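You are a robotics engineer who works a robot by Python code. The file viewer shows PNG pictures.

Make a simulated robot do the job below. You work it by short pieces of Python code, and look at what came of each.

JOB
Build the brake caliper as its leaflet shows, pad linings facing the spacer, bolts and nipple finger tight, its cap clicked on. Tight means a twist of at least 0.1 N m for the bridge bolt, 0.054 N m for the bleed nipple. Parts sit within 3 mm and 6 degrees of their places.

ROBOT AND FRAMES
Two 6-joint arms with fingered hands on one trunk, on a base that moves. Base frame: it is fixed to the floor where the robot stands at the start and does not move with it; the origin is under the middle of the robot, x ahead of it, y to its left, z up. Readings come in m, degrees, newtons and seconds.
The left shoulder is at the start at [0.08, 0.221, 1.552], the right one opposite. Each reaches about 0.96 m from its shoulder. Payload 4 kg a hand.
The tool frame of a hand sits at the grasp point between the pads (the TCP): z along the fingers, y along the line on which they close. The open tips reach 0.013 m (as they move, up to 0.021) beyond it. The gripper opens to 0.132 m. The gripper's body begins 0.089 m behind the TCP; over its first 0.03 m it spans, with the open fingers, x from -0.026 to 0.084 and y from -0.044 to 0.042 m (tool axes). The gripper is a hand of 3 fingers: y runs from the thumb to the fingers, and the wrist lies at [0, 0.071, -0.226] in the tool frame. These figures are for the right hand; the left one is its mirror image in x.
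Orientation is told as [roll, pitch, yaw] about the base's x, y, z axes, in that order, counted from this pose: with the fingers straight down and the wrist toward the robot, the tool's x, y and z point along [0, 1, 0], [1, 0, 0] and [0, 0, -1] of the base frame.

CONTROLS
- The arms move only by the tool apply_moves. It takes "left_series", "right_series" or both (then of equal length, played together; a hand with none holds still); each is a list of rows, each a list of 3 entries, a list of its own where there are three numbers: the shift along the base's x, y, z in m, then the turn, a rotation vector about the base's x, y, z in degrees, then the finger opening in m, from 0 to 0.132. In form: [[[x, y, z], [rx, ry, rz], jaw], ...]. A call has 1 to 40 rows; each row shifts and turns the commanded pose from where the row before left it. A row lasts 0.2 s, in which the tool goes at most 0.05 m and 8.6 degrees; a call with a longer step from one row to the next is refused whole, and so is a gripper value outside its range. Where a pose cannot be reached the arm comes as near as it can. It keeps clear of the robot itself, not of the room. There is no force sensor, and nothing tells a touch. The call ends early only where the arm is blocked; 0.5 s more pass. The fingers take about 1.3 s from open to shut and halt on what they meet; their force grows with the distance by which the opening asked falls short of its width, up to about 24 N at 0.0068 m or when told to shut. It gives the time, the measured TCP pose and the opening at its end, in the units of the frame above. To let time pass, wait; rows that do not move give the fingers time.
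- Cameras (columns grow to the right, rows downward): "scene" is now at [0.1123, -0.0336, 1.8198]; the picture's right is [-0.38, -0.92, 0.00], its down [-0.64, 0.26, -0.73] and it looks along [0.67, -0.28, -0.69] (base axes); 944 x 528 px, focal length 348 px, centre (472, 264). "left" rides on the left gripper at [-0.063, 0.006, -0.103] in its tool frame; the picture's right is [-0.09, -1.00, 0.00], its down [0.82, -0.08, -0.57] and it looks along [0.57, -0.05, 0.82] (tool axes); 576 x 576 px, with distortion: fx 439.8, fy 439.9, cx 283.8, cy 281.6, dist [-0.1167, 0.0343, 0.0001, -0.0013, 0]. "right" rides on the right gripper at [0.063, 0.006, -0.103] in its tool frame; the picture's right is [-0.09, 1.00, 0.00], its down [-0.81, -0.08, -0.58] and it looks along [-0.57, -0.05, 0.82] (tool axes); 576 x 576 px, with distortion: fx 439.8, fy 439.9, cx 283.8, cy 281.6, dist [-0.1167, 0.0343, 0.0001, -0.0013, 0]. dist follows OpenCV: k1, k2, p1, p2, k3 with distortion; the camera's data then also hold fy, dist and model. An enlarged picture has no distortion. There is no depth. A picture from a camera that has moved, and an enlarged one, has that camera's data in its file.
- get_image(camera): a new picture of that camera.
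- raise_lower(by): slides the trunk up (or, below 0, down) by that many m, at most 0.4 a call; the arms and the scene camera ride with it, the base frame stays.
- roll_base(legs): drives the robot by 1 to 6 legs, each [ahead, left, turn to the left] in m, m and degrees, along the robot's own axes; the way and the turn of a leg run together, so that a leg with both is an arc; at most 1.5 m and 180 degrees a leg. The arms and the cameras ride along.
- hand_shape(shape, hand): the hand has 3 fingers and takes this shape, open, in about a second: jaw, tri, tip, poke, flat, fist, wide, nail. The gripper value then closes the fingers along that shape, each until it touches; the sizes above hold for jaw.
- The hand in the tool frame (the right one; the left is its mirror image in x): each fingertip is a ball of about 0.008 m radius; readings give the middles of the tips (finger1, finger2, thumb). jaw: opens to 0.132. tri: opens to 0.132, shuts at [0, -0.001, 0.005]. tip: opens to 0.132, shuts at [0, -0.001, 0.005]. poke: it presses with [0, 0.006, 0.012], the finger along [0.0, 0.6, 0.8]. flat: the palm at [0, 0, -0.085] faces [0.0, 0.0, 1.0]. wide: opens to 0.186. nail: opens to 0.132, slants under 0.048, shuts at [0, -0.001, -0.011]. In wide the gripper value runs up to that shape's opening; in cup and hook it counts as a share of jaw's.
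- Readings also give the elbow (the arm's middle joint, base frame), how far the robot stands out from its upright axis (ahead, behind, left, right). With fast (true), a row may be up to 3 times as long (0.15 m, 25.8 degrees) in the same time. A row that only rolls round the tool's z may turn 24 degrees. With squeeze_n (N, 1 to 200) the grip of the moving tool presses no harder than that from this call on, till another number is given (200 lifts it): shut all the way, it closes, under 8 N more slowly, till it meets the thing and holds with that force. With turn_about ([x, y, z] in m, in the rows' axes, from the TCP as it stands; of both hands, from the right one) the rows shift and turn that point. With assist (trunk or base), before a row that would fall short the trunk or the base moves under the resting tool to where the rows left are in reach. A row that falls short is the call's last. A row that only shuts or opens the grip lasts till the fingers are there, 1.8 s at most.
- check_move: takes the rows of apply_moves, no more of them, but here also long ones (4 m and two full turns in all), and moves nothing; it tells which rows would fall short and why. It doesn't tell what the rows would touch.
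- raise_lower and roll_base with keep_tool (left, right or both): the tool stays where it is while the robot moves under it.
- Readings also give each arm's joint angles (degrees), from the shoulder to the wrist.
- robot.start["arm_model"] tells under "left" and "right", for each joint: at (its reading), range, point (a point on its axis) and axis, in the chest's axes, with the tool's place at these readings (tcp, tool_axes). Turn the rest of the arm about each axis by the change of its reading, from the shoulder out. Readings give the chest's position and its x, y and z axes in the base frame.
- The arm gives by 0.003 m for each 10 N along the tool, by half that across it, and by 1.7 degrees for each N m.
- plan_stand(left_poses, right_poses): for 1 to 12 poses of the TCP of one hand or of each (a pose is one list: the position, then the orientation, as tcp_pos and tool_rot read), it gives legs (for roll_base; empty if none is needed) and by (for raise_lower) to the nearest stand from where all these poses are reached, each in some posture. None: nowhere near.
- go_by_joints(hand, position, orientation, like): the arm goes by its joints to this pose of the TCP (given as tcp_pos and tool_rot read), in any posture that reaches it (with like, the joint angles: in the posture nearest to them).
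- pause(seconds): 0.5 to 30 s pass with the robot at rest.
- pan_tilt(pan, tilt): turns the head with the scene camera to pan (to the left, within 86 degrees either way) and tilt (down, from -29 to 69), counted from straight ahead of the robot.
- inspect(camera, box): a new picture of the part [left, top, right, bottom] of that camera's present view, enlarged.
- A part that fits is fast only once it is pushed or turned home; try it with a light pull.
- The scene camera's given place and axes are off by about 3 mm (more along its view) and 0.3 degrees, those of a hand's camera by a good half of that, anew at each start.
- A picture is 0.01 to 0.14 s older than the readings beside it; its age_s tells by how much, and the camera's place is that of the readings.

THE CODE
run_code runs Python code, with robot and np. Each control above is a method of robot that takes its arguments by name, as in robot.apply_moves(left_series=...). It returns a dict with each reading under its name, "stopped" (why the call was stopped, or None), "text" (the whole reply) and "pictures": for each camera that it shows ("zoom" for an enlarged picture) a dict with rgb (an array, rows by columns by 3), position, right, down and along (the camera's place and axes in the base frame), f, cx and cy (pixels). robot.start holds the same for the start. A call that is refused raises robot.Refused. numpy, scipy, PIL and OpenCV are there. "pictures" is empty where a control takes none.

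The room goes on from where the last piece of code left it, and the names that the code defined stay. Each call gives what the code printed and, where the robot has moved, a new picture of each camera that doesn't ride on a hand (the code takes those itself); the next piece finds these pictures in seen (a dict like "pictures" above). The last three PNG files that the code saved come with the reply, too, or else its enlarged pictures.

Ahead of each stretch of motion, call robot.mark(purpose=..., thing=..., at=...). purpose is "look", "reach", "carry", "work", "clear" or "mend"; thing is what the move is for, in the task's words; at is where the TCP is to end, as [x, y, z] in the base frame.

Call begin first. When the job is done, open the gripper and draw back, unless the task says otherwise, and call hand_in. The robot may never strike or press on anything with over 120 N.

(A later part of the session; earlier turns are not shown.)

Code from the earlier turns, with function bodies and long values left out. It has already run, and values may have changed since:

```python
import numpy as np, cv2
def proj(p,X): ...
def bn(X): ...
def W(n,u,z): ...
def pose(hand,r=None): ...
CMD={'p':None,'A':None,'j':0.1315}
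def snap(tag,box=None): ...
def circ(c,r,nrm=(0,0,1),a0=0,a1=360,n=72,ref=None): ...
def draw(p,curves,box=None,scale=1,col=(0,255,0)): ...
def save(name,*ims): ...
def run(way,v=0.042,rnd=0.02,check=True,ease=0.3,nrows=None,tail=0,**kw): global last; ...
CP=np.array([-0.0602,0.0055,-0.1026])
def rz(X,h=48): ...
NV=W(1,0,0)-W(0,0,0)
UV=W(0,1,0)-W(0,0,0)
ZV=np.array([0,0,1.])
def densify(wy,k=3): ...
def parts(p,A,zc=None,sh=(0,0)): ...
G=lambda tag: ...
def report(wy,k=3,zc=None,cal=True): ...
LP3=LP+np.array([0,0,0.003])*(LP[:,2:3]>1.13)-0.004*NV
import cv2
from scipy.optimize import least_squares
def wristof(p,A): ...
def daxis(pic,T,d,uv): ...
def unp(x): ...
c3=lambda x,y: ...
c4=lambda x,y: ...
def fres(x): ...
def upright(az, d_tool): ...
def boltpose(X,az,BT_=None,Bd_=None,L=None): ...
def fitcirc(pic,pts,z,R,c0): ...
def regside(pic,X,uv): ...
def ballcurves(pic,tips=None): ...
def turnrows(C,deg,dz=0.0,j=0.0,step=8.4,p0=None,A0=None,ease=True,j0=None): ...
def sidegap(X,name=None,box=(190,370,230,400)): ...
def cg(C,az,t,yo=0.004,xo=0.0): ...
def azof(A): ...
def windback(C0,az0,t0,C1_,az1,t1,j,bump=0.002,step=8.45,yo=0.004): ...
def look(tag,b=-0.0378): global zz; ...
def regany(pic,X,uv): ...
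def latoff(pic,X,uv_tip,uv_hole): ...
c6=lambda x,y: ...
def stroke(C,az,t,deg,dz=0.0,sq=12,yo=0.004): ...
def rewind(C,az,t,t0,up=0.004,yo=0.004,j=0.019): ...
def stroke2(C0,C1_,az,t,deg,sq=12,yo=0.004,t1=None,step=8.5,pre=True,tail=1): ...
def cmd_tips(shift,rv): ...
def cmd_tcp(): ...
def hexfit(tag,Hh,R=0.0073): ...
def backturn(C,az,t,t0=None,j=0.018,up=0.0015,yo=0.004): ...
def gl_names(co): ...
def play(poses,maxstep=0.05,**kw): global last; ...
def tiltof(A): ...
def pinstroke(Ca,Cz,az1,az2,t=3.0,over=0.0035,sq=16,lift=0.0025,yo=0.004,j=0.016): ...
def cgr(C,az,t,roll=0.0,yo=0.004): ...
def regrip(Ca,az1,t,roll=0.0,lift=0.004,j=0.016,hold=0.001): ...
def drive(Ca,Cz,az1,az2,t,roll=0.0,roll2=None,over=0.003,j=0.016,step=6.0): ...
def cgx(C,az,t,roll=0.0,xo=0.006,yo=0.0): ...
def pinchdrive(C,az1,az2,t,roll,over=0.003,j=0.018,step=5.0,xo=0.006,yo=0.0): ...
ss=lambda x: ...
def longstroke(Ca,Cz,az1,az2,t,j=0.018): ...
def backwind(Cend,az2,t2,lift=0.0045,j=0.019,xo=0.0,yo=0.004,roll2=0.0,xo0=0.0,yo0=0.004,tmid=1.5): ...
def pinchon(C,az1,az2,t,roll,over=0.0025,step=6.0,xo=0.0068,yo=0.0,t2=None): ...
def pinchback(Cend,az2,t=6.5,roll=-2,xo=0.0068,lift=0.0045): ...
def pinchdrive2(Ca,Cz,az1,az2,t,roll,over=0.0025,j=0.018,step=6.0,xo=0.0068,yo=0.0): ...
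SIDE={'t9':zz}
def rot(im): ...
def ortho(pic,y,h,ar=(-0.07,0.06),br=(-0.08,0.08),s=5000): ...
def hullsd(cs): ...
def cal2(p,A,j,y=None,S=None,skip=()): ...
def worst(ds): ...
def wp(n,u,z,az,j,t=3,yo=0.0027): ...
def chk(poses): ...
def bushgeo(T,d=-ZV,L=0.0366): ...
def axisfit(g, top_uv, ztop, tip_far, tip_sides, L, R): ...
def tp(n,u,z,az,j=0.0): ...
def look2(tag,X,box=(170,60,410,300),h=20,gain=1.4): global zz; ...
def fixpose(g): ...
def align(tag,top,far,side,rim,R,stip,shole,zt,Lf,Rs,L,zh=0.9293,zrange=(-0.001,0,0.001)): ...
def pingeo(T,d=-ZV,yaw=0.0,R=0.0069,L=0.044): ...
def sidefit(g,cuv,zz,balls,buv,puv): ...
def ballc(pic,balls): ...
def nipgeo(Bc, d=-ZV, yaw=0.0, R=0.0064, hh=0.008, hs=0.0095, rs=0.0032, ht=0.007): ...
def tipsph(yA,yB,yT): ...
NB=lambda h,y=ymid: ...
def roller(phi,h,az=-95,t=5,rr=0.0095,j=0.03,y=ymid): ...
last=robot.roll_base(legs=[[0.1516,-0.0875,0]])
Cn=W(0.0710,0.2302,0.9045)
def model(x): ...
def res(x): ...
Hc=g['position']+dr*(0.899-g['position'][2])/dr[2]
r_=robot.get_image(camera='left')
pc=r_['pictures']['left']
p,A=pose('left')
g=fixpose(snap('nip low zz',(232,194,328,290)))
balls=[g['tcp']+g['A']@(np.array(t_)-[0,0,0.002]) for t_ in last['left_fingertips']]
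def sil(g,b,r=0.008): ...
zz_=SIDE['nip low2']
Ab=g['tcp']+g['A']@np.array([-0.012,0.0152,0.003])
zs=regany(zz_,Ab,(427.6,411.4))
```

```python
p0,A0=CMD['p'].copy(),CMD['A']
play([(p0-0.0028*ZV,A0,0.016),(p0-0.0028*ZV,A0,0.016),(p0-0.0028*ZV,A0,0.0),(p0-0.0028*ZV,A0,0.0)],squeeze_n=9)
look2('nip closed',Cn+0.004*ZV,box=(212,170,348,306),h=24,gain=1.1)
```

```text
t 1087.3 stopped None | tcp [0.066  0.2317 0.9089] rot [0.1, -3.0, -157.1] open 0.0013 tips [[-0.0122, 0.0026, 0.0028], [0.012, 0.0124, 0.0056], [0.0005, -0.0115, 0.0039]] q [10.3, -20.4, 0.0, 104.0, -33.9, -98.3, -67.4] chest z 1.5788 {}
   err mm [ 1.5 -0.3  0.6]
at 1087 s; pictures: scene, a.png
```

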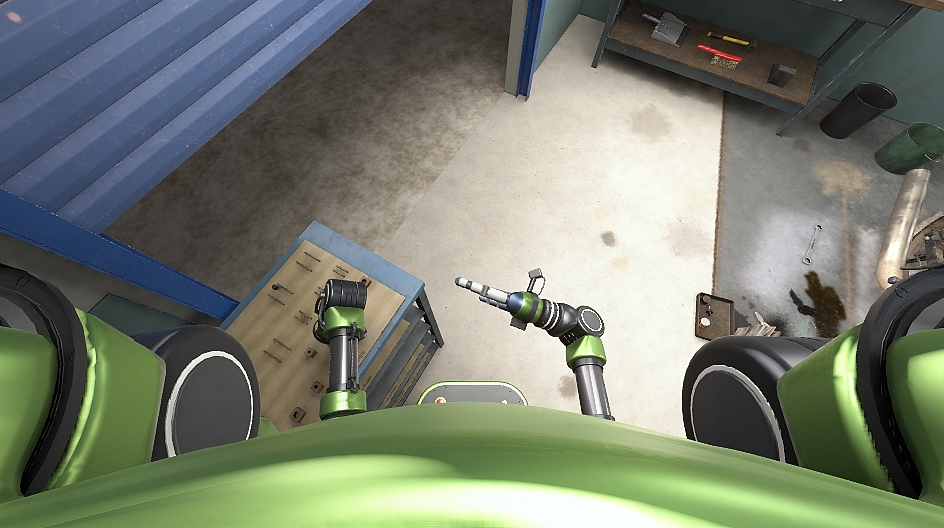

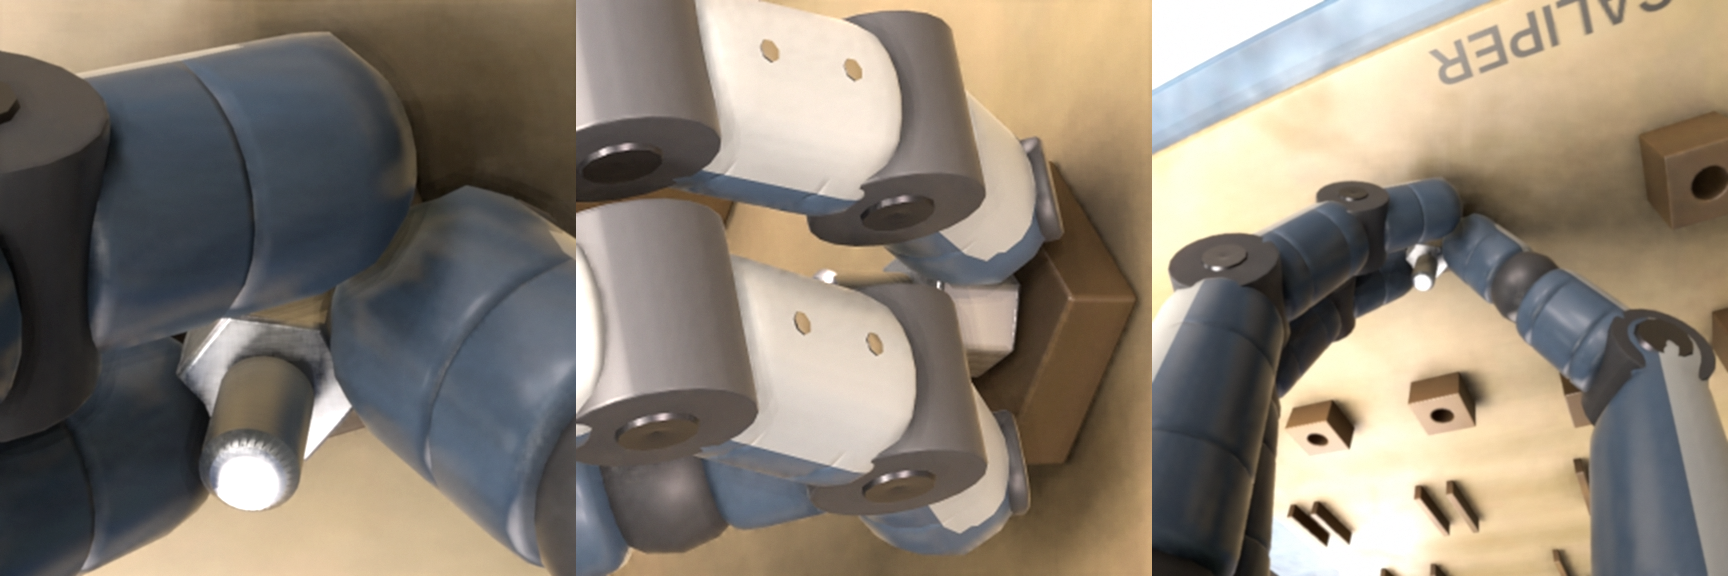

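```python
p0,A0=CMD['p'].copy(),CMD['A']
play([(p0,A0,0.0035),(p0,A0,0.0035)],squeeze_n=9)
look2('nip closed2',Cn+0.004*ZV,box=(212,170,348,306),h=24,gain=1.1)
```

```text
t 1088.4 stopped None | tcp [0.0646 0.2323 0.9084] rot [0.1, -3.0, -157.2] open 0.0038 tips [[-0.012, 0.0101, 0.004], [0.0118, 0.0103, 0.006], [-0.001, -0.0118, 0.0051]] q [10.2, -20.4, 0.0, 104.0, -33.9, -98.4, -67.4] chest z 1.5777 {}
   err mm [0.1 0.4 0.1]
at 1088 s; pictures: scene, a.png
```

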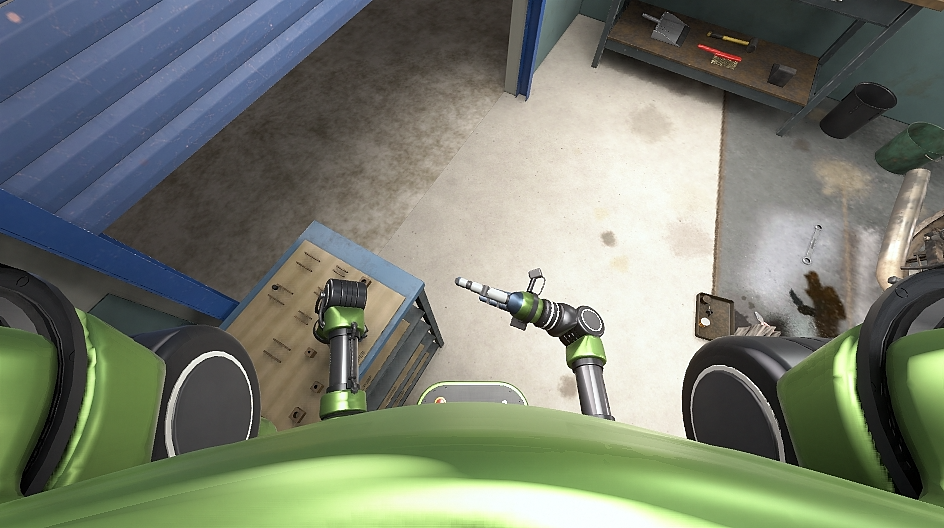

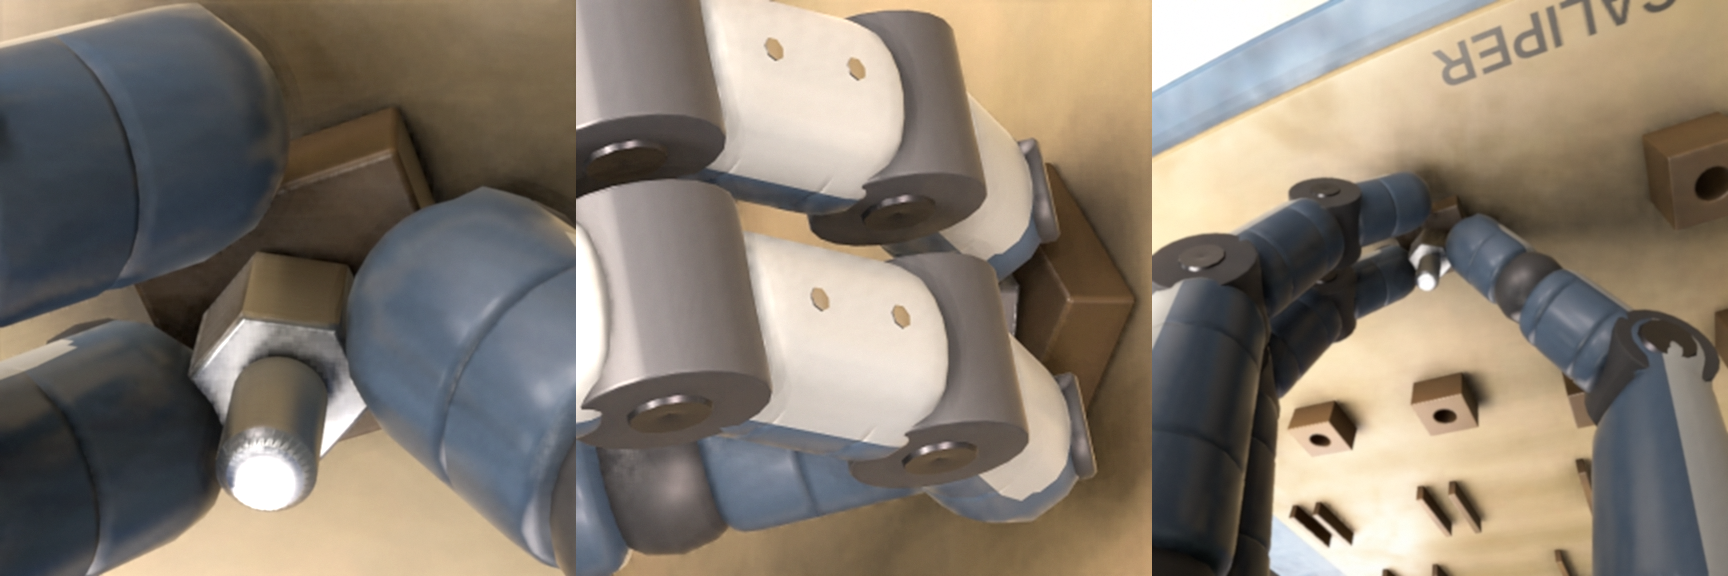

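```python
robot.mark(purpose='carry',thing='bleed nipple',at=[float(x) for x in cgx(NB(0.006),-105,3)[0]])
p0,A0=CMD['p'].copy(),CMD['A']
play([(p0+z*ZV,A0,0.0035) for z in (0.002,0.006,0.012,0.020,0.028,0.032)])
look2('nip lifted',Cn+0.032*ZV,box=(222,170,338,286),h=24,gain=1.1)
```

```text
t 1090.2 stopped None | tcp [0.0662 0.2321 0.9402] rot [-0.1, -3.2, -157.2] open 0.0051 tips [[-0.012, 0.0101, 0.004], [0.0112, 0.0098, 0.0056], [-0.001, -0.0118, 0.0051]] q [10.4, -21.2, 0.0, 109.9, -34.4, -102.5, -70.5] chest z 1.5777 {}
   err mm [ 1.7  0.2 -0.1]
at 1090 s; pictures: scene, a.png
```

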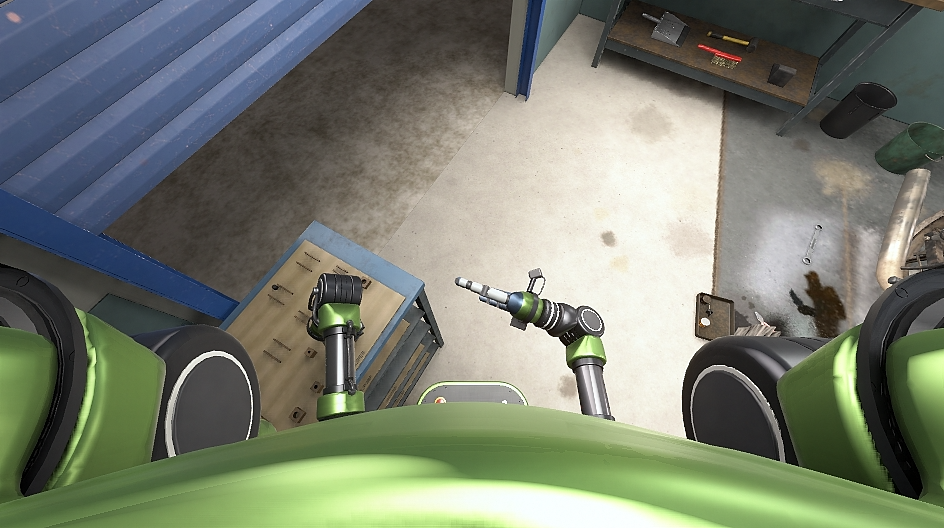

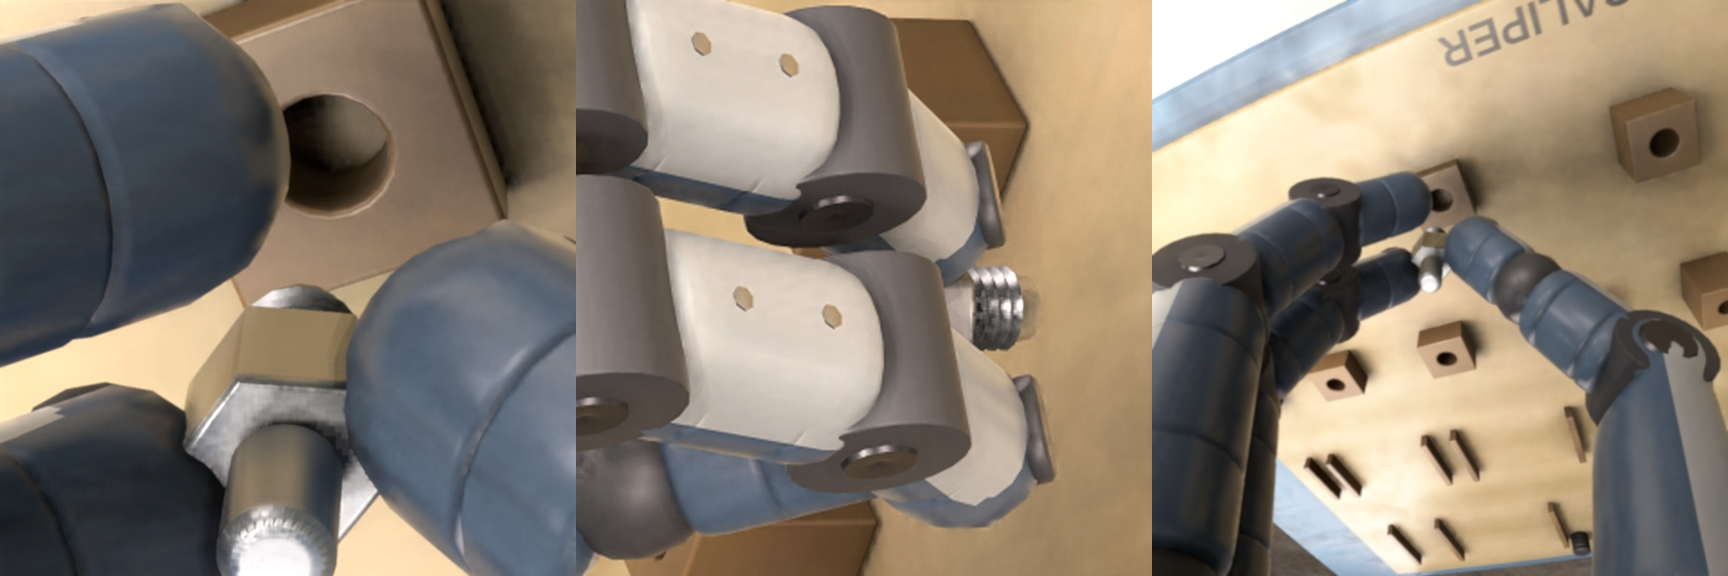

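```python
g=fixpose(snap('nip lifted zz',(232,206,328,302)))
z2=rz(Cn+0.022*ZV,16); SIDE['nip lifted zz']=z2
save('a.png',g['rgb'],z2['rgb'])
```

```text
at 1090 s; pictures: a.png
```

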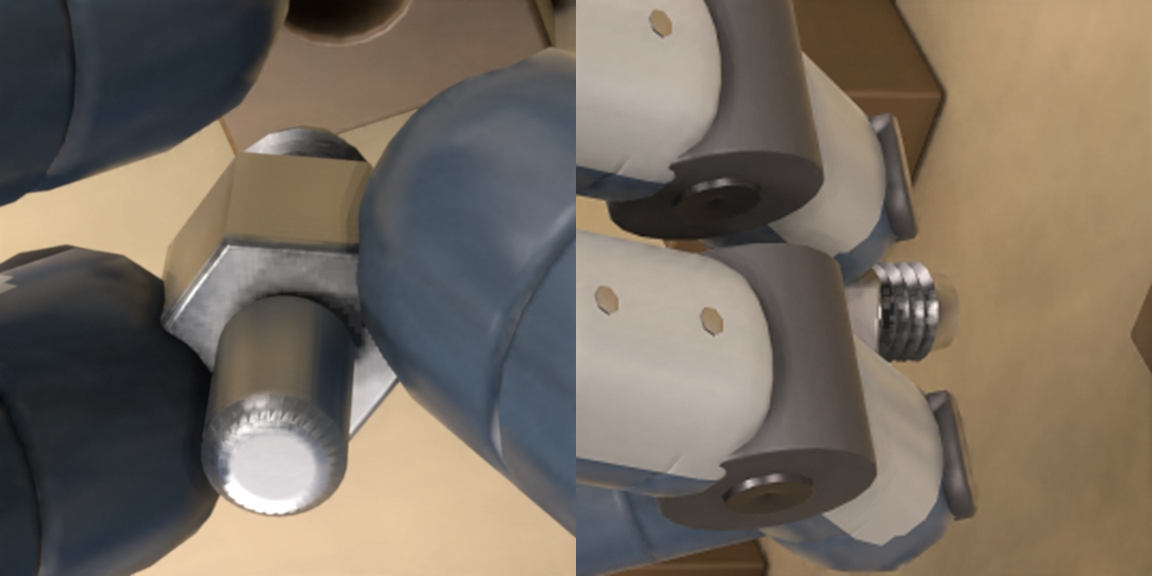

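```python
def nipfeat(g,T,d,ph,R=0.00625,hh=0.0083,hs=0.0105,rs=0.0032):
    # T: hex underside centre (world), d: axis pointing down
    e1=NV-d*(NV@d); e1/=np.linalg.norm(e1); e2=np.cross(-d,e1)
    hx=lambda k,h:T-d*h+R*(np.cos(np.radians(60*k)+ph)*e1+np.sin(np.radians(60*k)+ph)*e2)
    top=T-d*(hh+hs); c=proj(g,circ(top+d*0.0009,rs,nrm=d)); b=proj(g,circ(T-d*(hh+0.0004),rs,nrm=d))
    return np.r_[proj(g,hx(4,hh)),proj(g,hx(3,hh)),proj(g,hx(4,0)),proj(g,hx(3,0)),proj(g,hx(2,0)),proj(g,top),c[:,0].min(),c[:,0].max(),c[:,1].max(),b[:,1].min()]
g0=fixpose(G('nip low zz'))
o0=np.array([165,356,246,268,181,273,261,187,389,208,282,505,214,356,548,333.])
s0=least_squares(lambda x:nipfeat(g0,W(x[0],x[1],0.899),-ZV,*x[2:])-o0,[0.0675,0.23,0,0.0062,0.0083,0.0105,0.0032],x_scale=[1e-3,1e-3,.05,1e-3,1e-3,1e-3,1e-3]); print(np.round(s0.x,4),np.round(s0.fun,1))
NPAR=s0.x[3:]; nb0=s0.fun.copy()
def nipfit(g,obs,ph0=0.0,w=None):
    def un(x):
        d=g['A']@np.array([x[3],x[4],1.0]); return g['tcp']+g['A']@x[:3],d/np.linalg.norm(d)
    ok=~np.isnan(obs)
    s=least_squares(lambda x:np.r_[(nipfeat(g,*un(x),x[5],*NPAR)-nb0-obs)[ok],(x[2]-0.0098)*2000],[0.006,0,0.0098,0,0.05,ph0],x_scale=[1e-3]*3+[.05]*3)
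    T,d=un(s.x); return s,T,d
o1=np.array([162,320,224,234,165,247,241,152,371,161,274,468,202,348,515,295.])
s1,T,d=nipfit(g,o1); print(np.round(s1.x,4),np.round(s1.fun,1)); print('world tilt n,u',np.round(np.degrees([d@NV,d@UV]),1),np.round(bn(T),4))
Ab=g['tcp']+g['A']@np.array([-0.012,0.0098,0.003])
save('a.png',draw(g,nipgeo(T,d,s1.x[5],R=NPAR[0],hh=NPAR[1],hs=NPAR[2],ht=0.005)),draw(regany(z2,T+d*0.005,(333,311)),nipgeo(T,d,s1.x[5],R=NPAR[0],hh=NPAR[1],hs=NPAR[2],ht=0.005)))
```

```text
[ 0.0679  0.2299 -0.0126  0.0065  0.0083  0.0105  0.0031] [-1.2  2.5  1.8  1.2 -0.2 -0.  -0.3 -0.7  0.8  0.7  0.7 -1.1  1.1 -2.8  1.1 -3.7]
[ 0.0071 -0.0001  0.0106  0.0156 -0.052   0.0679] [-8.8  7.5  1.9 -1.4  3.9 -3.4 -0.  -1.   0.6  1.5 -0.5  0.3  2.5  0.3 -3.  -0.5  1.6]
world tilt n,u [ 0.6 -0.6] [0.0674 0.2288 0.9301]
at 1090 s; pictures: a.png
```

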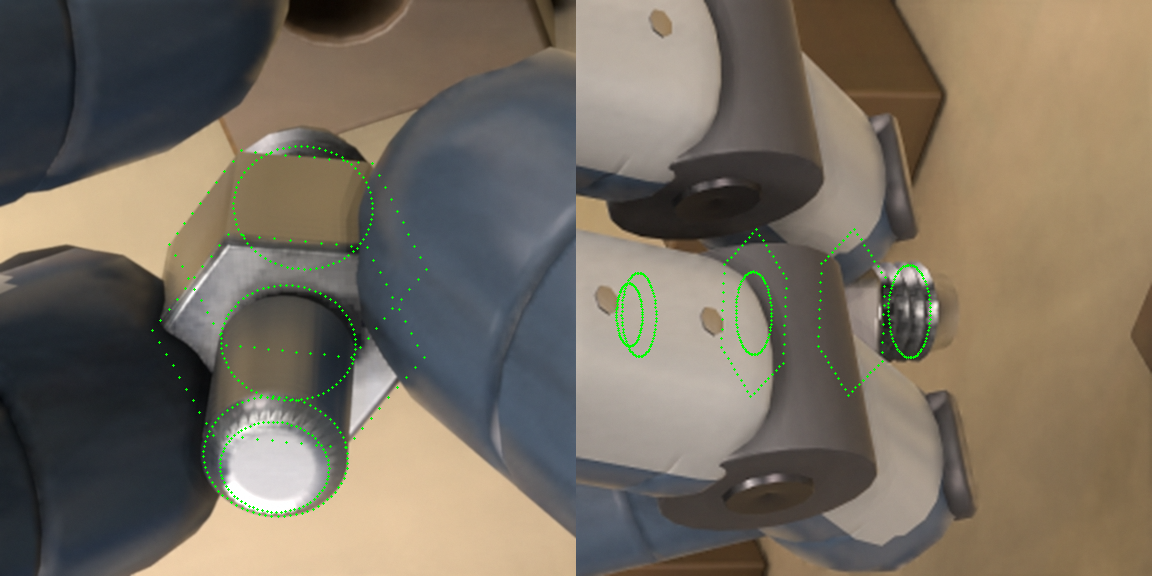

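```python
BT=np.array([0.0071,-0.0001,0.0104]); Bd=np.array([0.0156,-0.052,1.0]); Bd/=np.linalg.norm(Bd); BL=0.0073
JN=0.0035
Sn=tipsph(0.0100,0.0115,-0.0115)
def leafcl(p,A,S=Sn):
    Pw=p+S[:,:3]@A.T; d=np.linalg.norm(Pw[:,None]-LP3[None],axis=2).min(1)-S[:,3]; return d.min(),int(d.argmin())
print(LP3.shape, np.round(bn(NB(-0.0059)),4))
nb=bn(NB(-0.0059))
for az in (-90,-97,-105,-112,-120):
    for dz in (0.03,0.015,0.003,-0.004):
        p,A,j=tp(nb[0]-0.001,nb[1],nb[2]+dz,az,JN); o=parts(p,A)
        print(az,dz,'leaf hand %.1f (%d)'%(leafcl(p,A)[0]*1000,leafcl(p,A)[1]),'fore %.0f wr %.0f'%(o['fore']*1000,o['wr']*1000),'q6 %.0f D %.3f'%(o['q6'],o['D']),worst([cal2(p,A,j,S=Sn)]))
```

```text
(782, 3) [0.3092 0.8194 0.9275]
-90 0.03 leaf hand 37.1 (171) fore 37 wr 70 q6 59 D 0.687 tab 11.5 bridge 13.4
-90 0.015 leaf hand 46.0 (171) fore 30 wr 64 q6 56 D 0.695 tab 2.0 bridge 12.6
-90 0.003 leaf hand 47.2 (171) fore 26 wr 60 q6 54 D 0.702 tab 2.7 house 10.4
-90 -0.004 leaf hand 45.0 (171) fore 24 wr 59 q6 52 D 0.706 boss 3.6 tab 5.8
-97 0.03 leaf hand 37.2 (171) fore 34 wr 64 q6 56 D 0.683 tab 12.2 bridge 15.3
-97 0.015 leaf hand 46.2 (171) fore 27 wr 58 q6 53 D 0.691 tab 3.4 bridge 15.6
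-97 0.003 leaf hand 48.2 (171) fore 21 wr 54 q6 51 D 0.698 tab 4.0 boss 10.5
-97 -0.004 leaf hand 46.1 (171) fore 19 wr 52 q6 49 D 0.702 boss 3.7 tab 7.2
-105 0.03 leaf hand 38.5 (171) fore 31 wr 57 q6 53 D 0.680 tab 13.2 bridge 17.0
-105 0.015 leaf hand 47.3 (171) fore 23 wr 50 q6 50 D 0.688 tab 5.0 bridge 16.2
-105 0.003 leaf hand 49.6 (171) fore 17 wr 46 q6 47 D 0.695 tab 5.5 boss 10.5
-105 -0.004 leaf hand 47.3 (171) fore 14 wr 44 q6 46 D 0.699 boss 3.7 web 7.5
-112 0.03 leaf hand 40.7 (171) fore 29 wr 51 q6 51 D 0.677 tab 14.0 bridge 16.1
-112 0.015 leaf hand 49.2 (171) fore 21 wr 44 q6 48 D 0.686 tab 6.3 bridge 11.7
-112 0.003 leaf hand 51.5 (170) fore 14 wr 40 q6 45 D 0.692 tab 6.8 bridge 10.3
-112 -0.004 leaf hand 49.5 (170) fore 11 wr 38 q6 43 D 0.696 boss 3.7 web 7.6
-120 0.03 leaf hand 44.3 (171) fore 28 wr 45 q6 49 D 0.675 bridge 12.6 tab 14.9
-120 0.015 leaf hand 49.6 (170) fore 19 wr 38 q6 45 D 0.684 bridge 6.7 tab 7.7
-120 0.003 leaf hand 44.6 (170) fore 12 wr 33 q6 43 D 0.691 bridge 4.4 stack 7.3
-120 -0.004 leaf hand 42.5 (170) fore 8 wr 31 q6 41 D 0.695 boss 3.8 bridge 3.9
at 1090 s; pictures: none, as the robot has not moved
```

```python
way=[tp(0.125,0.31,0.965,-112,JN),tp(0.275,0.56,0.975,-100,JN),tp(0.302,0.72,0.972,-98,JN),tp(0.305,0.805,0.962,-99,JN),tp(0.3065,0.8185,0.9475,-100,JN)]
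report(way,4,cal=False)
ds=densify(way,4); print('hand',[int(leafcl(p,A)[0]*1000) for p,A,j in ds]); print(worst([cal2(p,A,j,S=Sn) for p,A,j in ds]))
print([np.round(wristof(p,A),3).tolist() for p,A,j in way])
```

```text
q6 [101, 100, 99, 98, 91, 86, 83, 80, 77, 74, 71, 68, 66, 63, 61, 58, 56, 55, 54, 53]
D [464, 454, 446, 439, 448, 468, 498, 536, 553, 573, 594, 617, 630, 642, 655, 669, 673, 677, 681, 685]
fore [381, 365, 344, 322, 257, 194, 137, 95, 71, 58, 58, 56, 46, 38, 33, 31, 30, 28, 27, 26]
hand [370, 349, 328, 307, 247, 186, 129, 87, 52, 26, 25, 30, 30, 31, 32, 33, 35, 37, 39, 41]
tab 7.4 bridge 17.9
[[0.1, 0.257, 1.212], [0.261, 0.503, 1.222], [0.29, 0.662, 1.219], [0.292, 0.748, 1.209], [0.293, 0.761, 1.195]]
at 1090 s; pictures: none, as the robot has not moved
```

```python
run(way,v=0.032,tail=2)
look2('nip cal',NB(0.008),box=(212,150,348,286),h=16,gain=1.4)
```

```text
t 1097.0 stopped None | tcp [0.3003 0.8208 0.9641] rot [-0.9, -3.3, -140.3] open 0.0035 tips [[-0.012, 0.0101, 0.004], [0.0112, 0.0098, 0.0056], [0.0003, -0.0112, 0.0038]] q [104.3, 33.7, 0.0, 46.9, -26.8, -52.9, -133.4] chest z 1.5784 {}
   err mm (n,u,z) [ 0.6  0.7 -1.2] rows 30
at 1097 s; pictures: scene, a.png
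```

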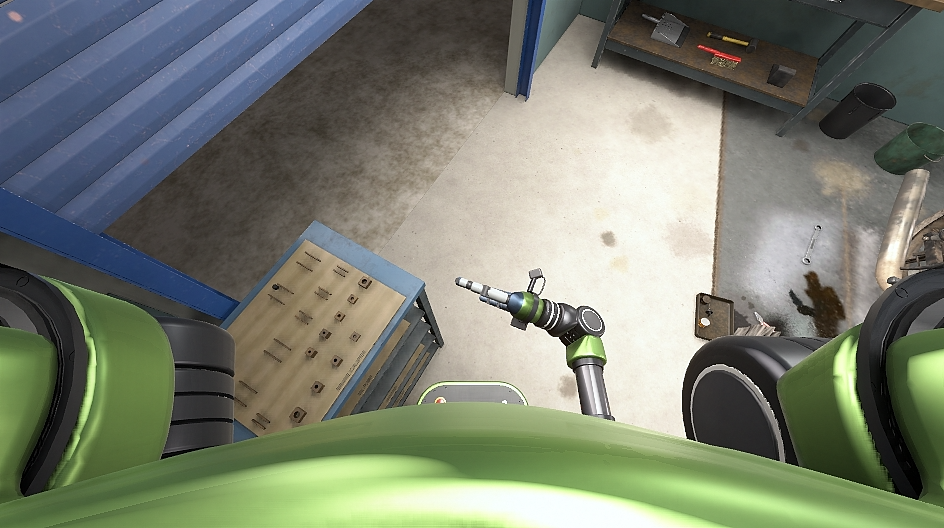

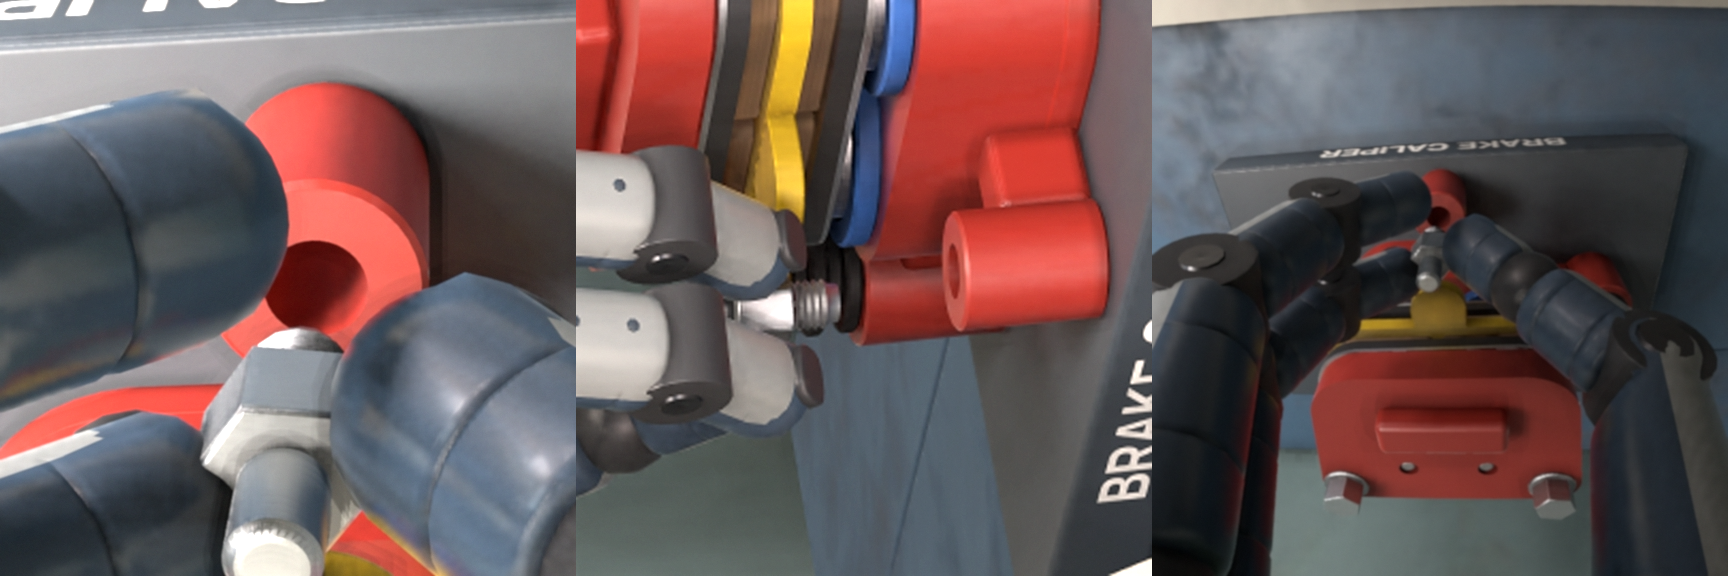

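```python
g=fixpose(snap('nip cal zz',(232,196,332,296)))
T=g['tcp']+g['A']@BT; d=g['A']@Bd
lf=rz(W(0.20,0.70,1.19),70)
save('a.png',np.clip(g['rgb']*1.3,0,255).astype(np.uint8),draw(g,nipgeo(T,d,np.radians(21),R=NPAR[0],hh=NPAR[1],hs=NPAR[2],ht=0.0055)+[circ(NB(-0.0059),0.0043),circ(NB(-0.0059),0.0088)]),lf['rgb'])
```

```text
at 1097 s; pictures: a.png
```

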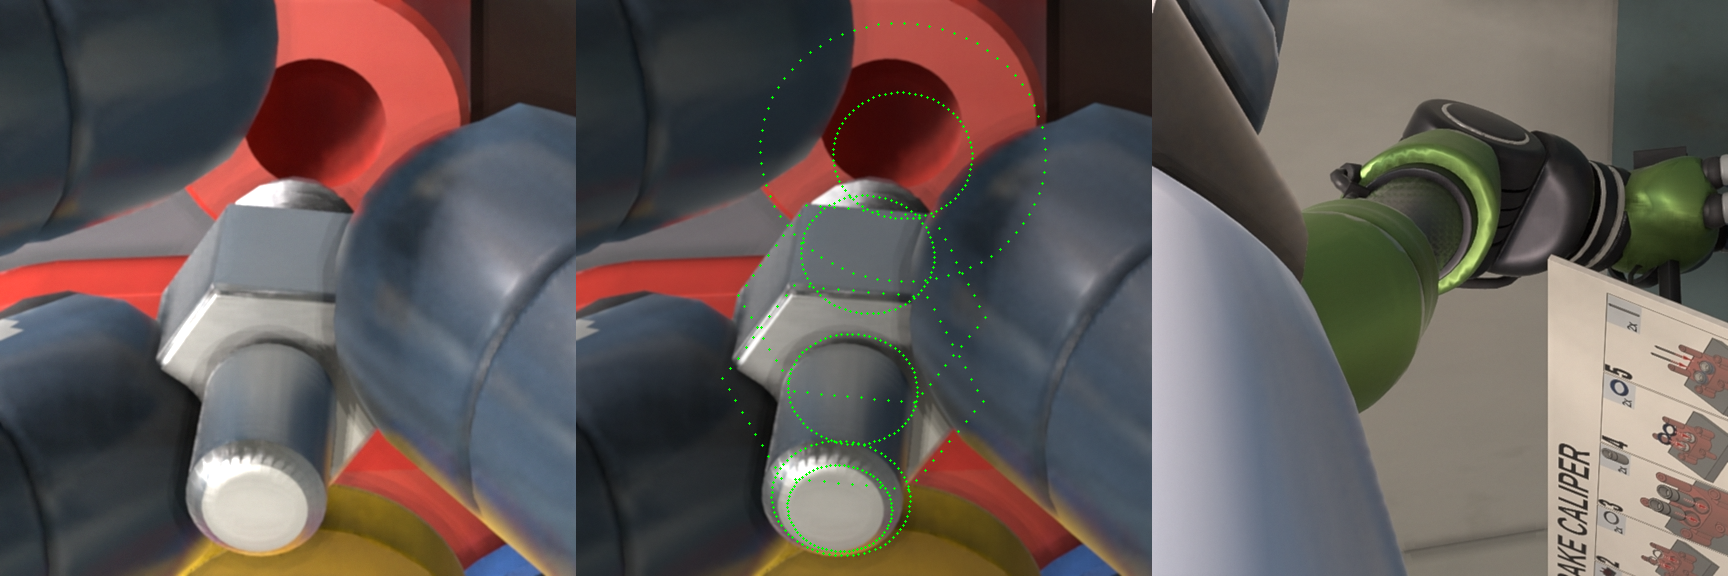

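```python
o2=np.array([155,365,211,284,162,294,227,205,np.nan,np.nan,256,508,186,326,554,340.])
s2,T,d=nipfit(g,o2,np.radians(21)); print(np.round(s2.x,4),np.round(s2.fun,1)); print('world tilt n,u',np.round(np.degrees([d@NV,d@UV]),1),np.round(bn(T),4))
rim=[(247,135),(272,72),(320,59),(365,78),(385,120),(368,162),(270,170)]
tipw=T+d*0.0073
for zh in (0.9255,0.9275,0.9295):
    Hh=W(*fitcirc(g,rim,zh,0.0043,g['tcp']),zh); off=bn(Hh)-bn(tipw)
    lo,lat=latoff(SIDE['nip cal'],tipw,(257,306),(377,270))
    print(zh,'hole',np.round(bn(Hh),4),'off',np.round(off*1000,1),'lat pred',round(float(off[:2]@lat)*1000,1),'side',np.round(lo*1000,1))
```

```text
[ 0.0072 -0.0002  0.0109  0.0036 -0.0748  0.3797] [-9.5  8.1  1.  -1.6  2.3 -2.2  3.6 -1.8 -1.3  0.7  3.4  0.7 -4.3  1.3  2.1]
world tilt n,u [-0.5  1.1] [0.3049 0.8189 0.9533]
0.9255 hole [0.3078 0.8187 0.9255] off [  3.   -0.3 -20.5] lat pred 2.7 side [  3.8 -19.8]
0.9275 hole [0.3069 0.8189 0.9275] off [  2.1  -0.1 -18.5] lat pred 1.8 side [  3.8 -19.8]
0.9295 hole [0.306  0.819  0.9295] off [  1.2   0.  -16.5] lat pred 0.9 side [  3.8 -19.8]
at 1097 s; pictures: none, as the robot has not moved
```

```python
p0,A0=CMD['p'].copy(),CMD['A']
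hz=0.0035*NV-0.0004*UV
play([(p0+0.2*hz-0.003*ZV,A0,JN),(p0+0.6*hz-0.009*ZV,A0,JN),(p0+0.9*hz-0.0145*ZV,A0,JN),(p0+hz-0.0168*ZV,A0,JN),(p0+hz-0.0168*ZV,A0,JN)])
look2('nip in0',NB(0.002),box=(232,196,332,296),h=16,gain=1.3)
```

```text
t 1098.6 stopped None | tcp [0.3041 0.8189 0.9486] rot [-0.9, -3.3, -140.3] open 0.0037 tips [[-0.012, 0.0101, 0.004], [0.0112, 0.0098, 0.0056], [0.0003, -0.0112, 0.0038]] q [104.0, 35.5, 0.0, 41.0, -28.4, -49.4, -130.7] chest z 1.5784 {}
   err mm [ 0.8 -0.9  0.1]
at 1099 s; pictures: scene, a.png
```

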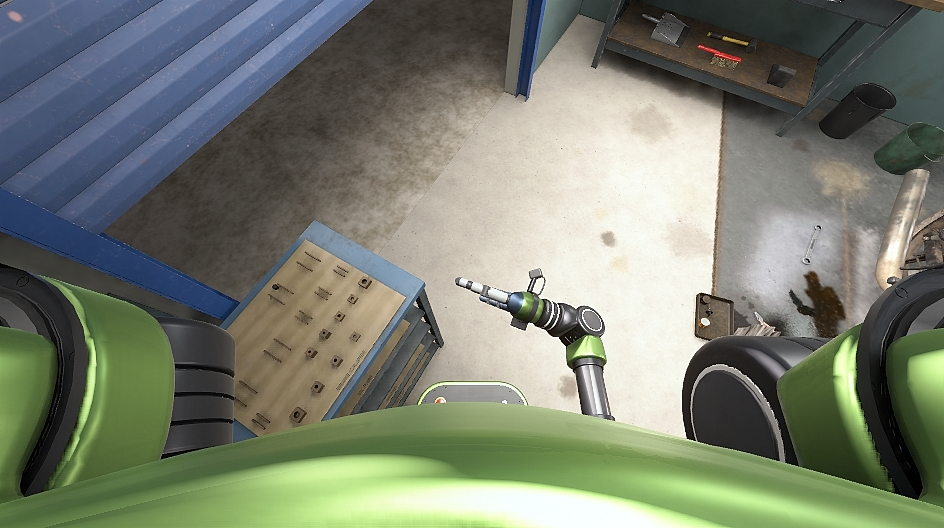

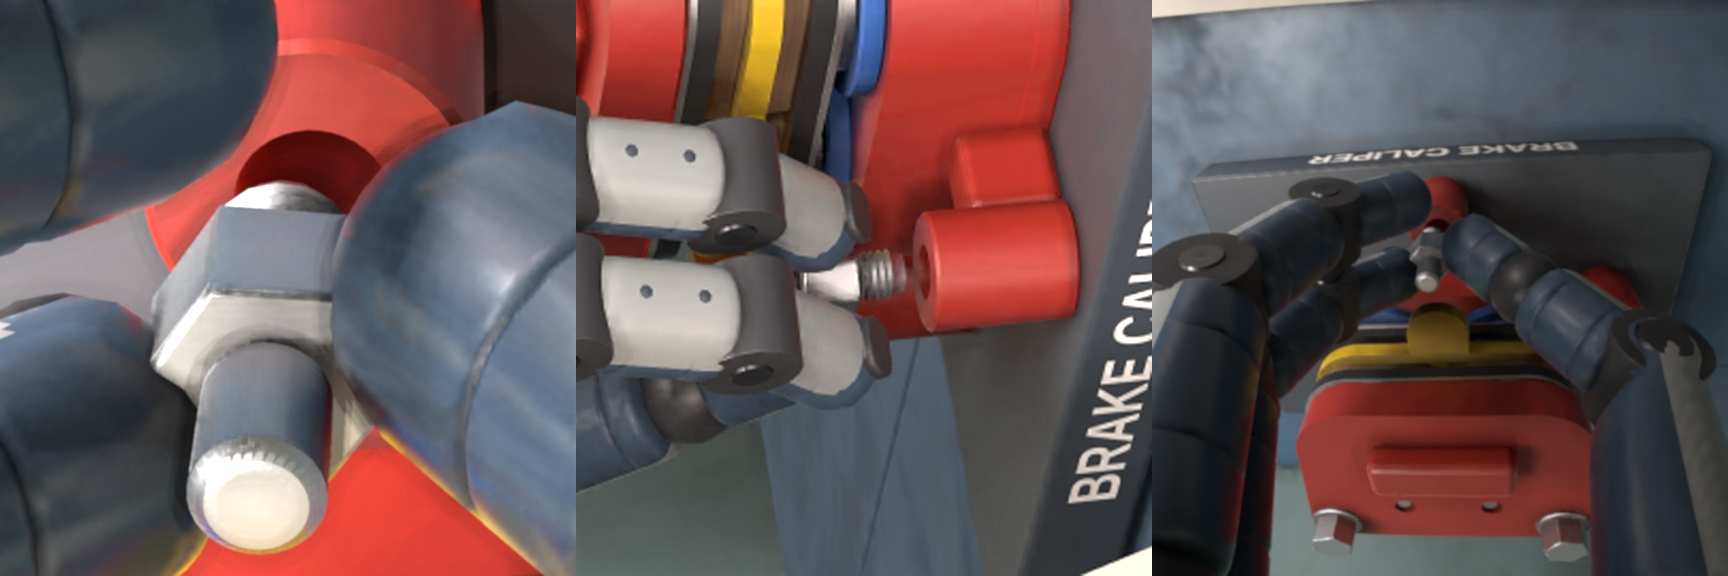

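```python
g=fixpose(G('nip in0 z'))
o3=np.array([149,361,203,285,155,293,219,207,np.nan,np.nan,257,504,187,328,553,341.])
s3,T,d=nipfit(g,o3,np.radians(21)); print(np.round(s3.x,4),np.round(s3.fun,1)); print('world tilt n,u',np.round(np.degrees([d@NV,d@UV]),1),np.round(bn(T),4))
rim=[(235,192),(250,155),(280,136),(312,130),(350,140),(378,166)]
tipw=T+d*0.0073
for zh in (0.9255,0.9265,0.9275):
    Hh=W(*fitcirc(g,rim,zh,0.0043,g['tcp']),zh); off=bn(Hh)-bn(tipw)
    lo,lat=latoff(SIDE['nip in0'],tipw,(326,273),(348,270))
    print(zh,'hole',np.round(bn(Hh),4),'off',np.round(off*1000,1),'lat pred',round(float(off[:2]@lat)*1000,1),'side',np.round(lo*1000,1))
Hh=W(*fitcirc(g,rim,0.9265,0.0043,g['tcp']),0.9265)
zs=regany(SIDE['nip in0'],Hh,(348,270))
cs=nipgeo(T,d,s3.x[5],R=NPAR[0],hh=NPAR[1],hs=NPAR[2])[:-1]+[circ(T+d*0.0056,0.00385,nrm=d),circ(T+d*0.0073,0.0028,nrm=d),circ(Hh,0.0043),circ(Hh,0.0088)]
save('a.png',draw(g,cs),draw(zs,cs,box=[200,170,400,370],scale=2.88),cv2.resize(zs['rgb'][170:370,200:400],(576,576),interpolation=cv2.INTER_CUBIC))
```

```text
[ 0.0075  0.0003  0.0114  0.0085 -0.048   0.375 ] [-8.3 11.9  4.8 -3.1  0.4 -0.9  3.2 -3.8 -1.6  2.4  2.7 -1.2 -5.6 -0.8  3.2]
world tilt n,u [-0.5 -0.5] [0.3086 0.8181 0.9371]
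0.9255 hole [0.3022 0.8184 0.9255] off [-6.3  0.4 -4.3] lat pred -5.4 side [ 0.1 -3.6]
0.9265 hole [0.3017 0.8185 0.9265] off [-6.8  0.5 -3.3] lat pred -5.9 side [ 0.1 -3.6]
0.9275 hole [0.3012 0.8186 0.9275] off [-7.3  0.6 -2.3] lat pred -6.4 side [ 0.1 -3.6]
at 1099 s; pictures: a.png
```

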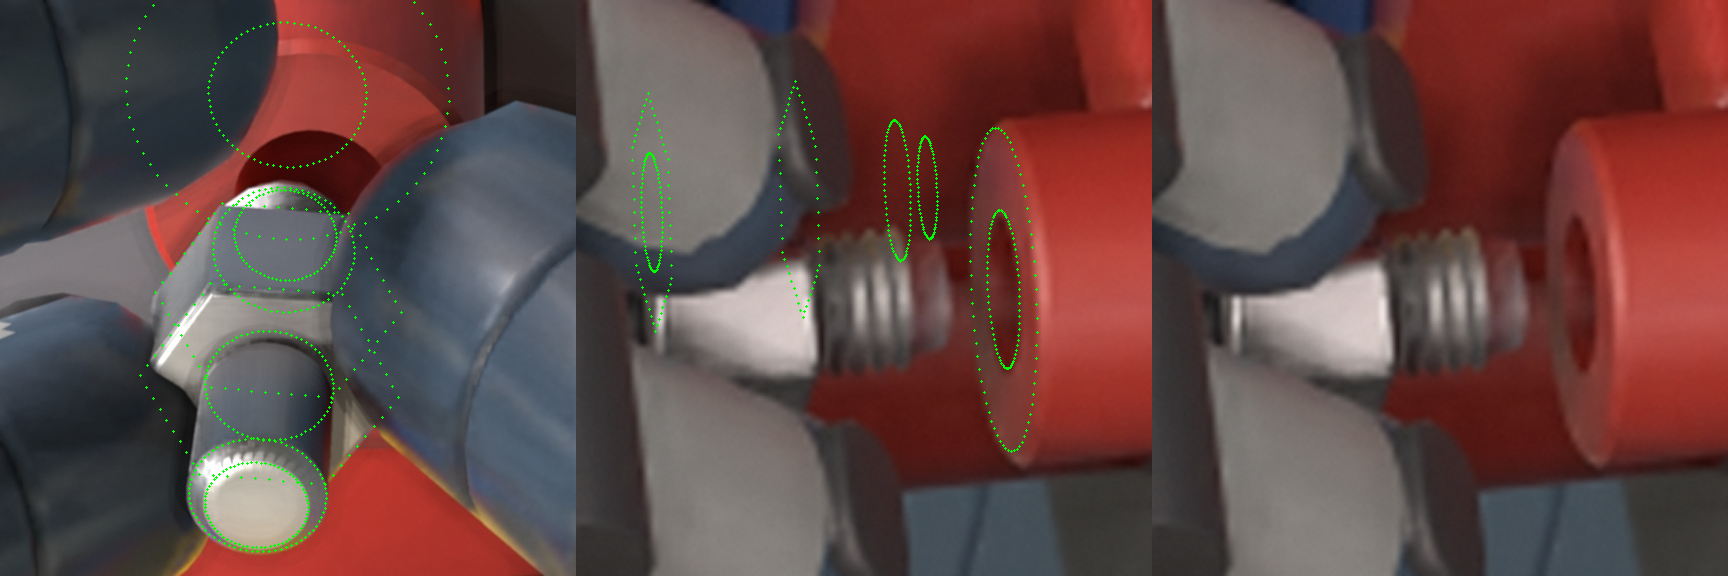

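```python
for zh in (0.9255,0.9265,0.9275):
    Hh=W(*fitcirc(g,rim,zh,0.0043,tipw),zh); off=bn(Hh)-bn(tipw)
    print(zh,'hole',np.round(bn(Hh),4),'off',np.round(off*1000,1),'lat pred',round(float(off[:2]@lat)*1000,1),'side',np.round(lo*1000,1))
```

```text
0.9255 hole [0.3086 0.8192 0.9255] off [ 0.1  1.2 -4.3] lat pred -0.6 side [ 0.1 -3.6]
0.9265 hole [0.3081 0.8193 0.9265] off [-0.4  1.3 -3.3] lat pred -1.1 side [ 0.1 -3.6]
0.9275 hole [0.3076 0.8194 0.9275] off [-0.9  1.4 -2.3] lat pred -1.5 side [ 0.1 -3.6]
at 1099 s; pictures: none, as the robot has not moved
```

```python
p0,A0=CMD['p'].copy(),CMD['A']
hz=0.0004*NV+0.0010*UV
play([(p0+hz-0.001*ZV,A0,JN),(p0+hz-0.0028*ZV,A0,JN),(p0+hz-0.0048*ZV,A0,JN),(p0+hz-0.0068*ZV,A0,JN),(p0+hz-0.0068*ZV,A0,JN)])
def looknip(tag,box=(232,196,332,296)):
    snap(tag); g=snap(tag+' z',box); z_=rz(NB(0.002),16); SIDE[tag]=z_
    save('a.png',np.clip(g['rgb']*1.3,0,255).astype(np.uint8),cv2.resize(np.clip(z_['rgb'][150:390,180:420]*1.3,0,255).astype(np.uint8),(576,576),interpolation=cv2.INTER_CUBIC),G(tag)['rgb'])
looknip('nip in1')
```

```text
t 1100.1 stopped None | tcp [0.3049 0.8207 0.9416] rot [-0.9, -3.3, -140.3] open 0.0034 tips [[-0.012, 0.0101, 0.004], [0.0112, 0.0098, 0.0056], [0.0003, -0.0112, 0.0038]] q [104.0, 36.7, 0.0, 37.6, -29.3, -47.5, -129.3] chest z 1.5784 {}
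   err mm [ 1.3 -0.1 -0.1]
at 1100 s; pictures: scene, a.png
```

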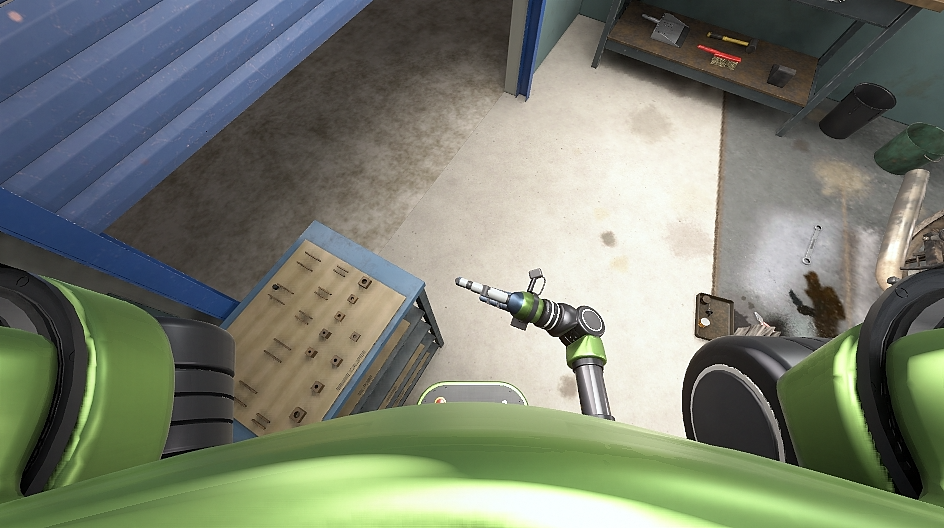

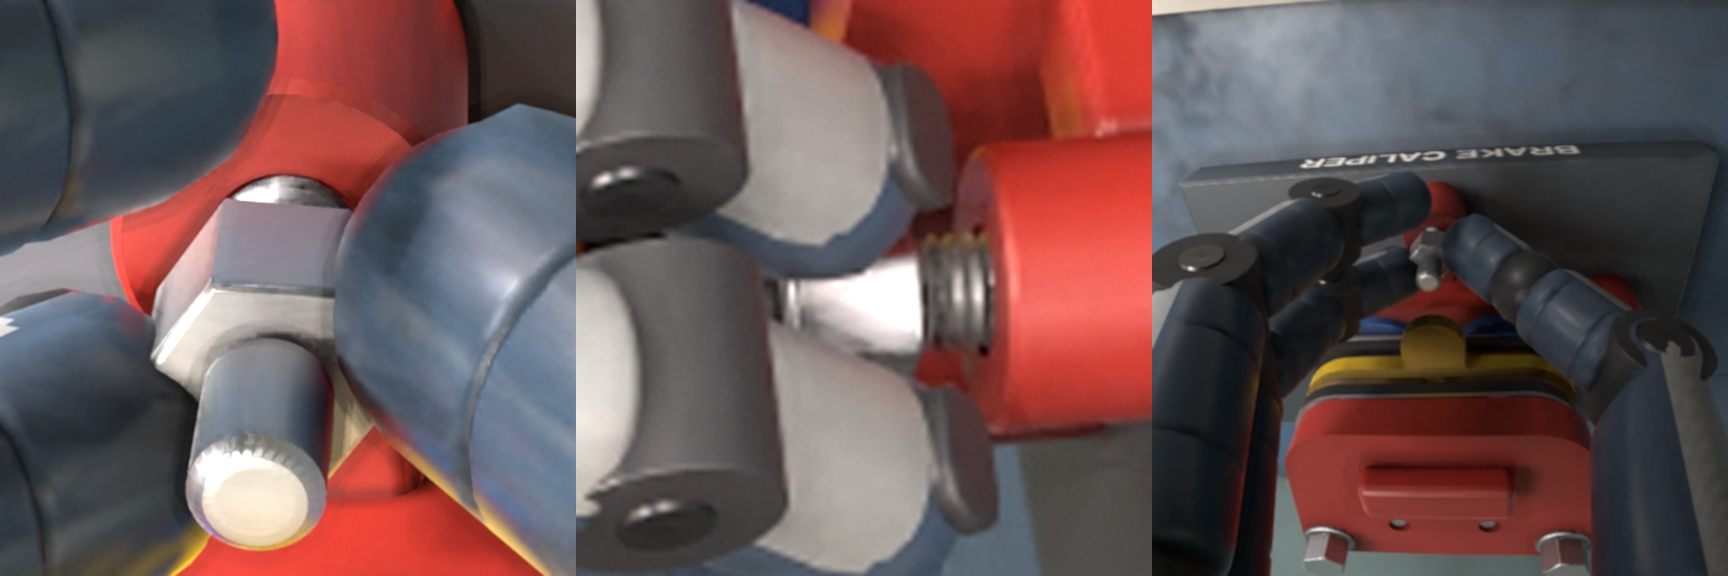

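```python
robot.mark(purpose='work',thing='bleed nipple',at=[float(x) for x in CMD['p']-0.003*ZV])
p0,A0=CMD['p'].copy(),CMD['A']
play([(p0-0.001*ZV,A0,JN),(p0-0.002*ZV,A0,JN),(p0-0.002*ZV,A0,JN)])
looknip('nip in2')
```

```text
t 1100.9 stopped None | tcp [0.3046 0.8208 0.9404] rot [-0.8, -3.3, -140.3] open 0.0038 tips [[-0.012, 0.0101, 0.004], [0.0112, 0.0098, 0.0056], [0.0003, -0.0112, 0.0038]] q [104.0, 37.0, 0.0, 37.0, -29.5, -47.2, -129.1] chest z 1.5775 {}
   err mm [0.9 0.  0.7]
at 1101 s; pictures: scene, a.png
```

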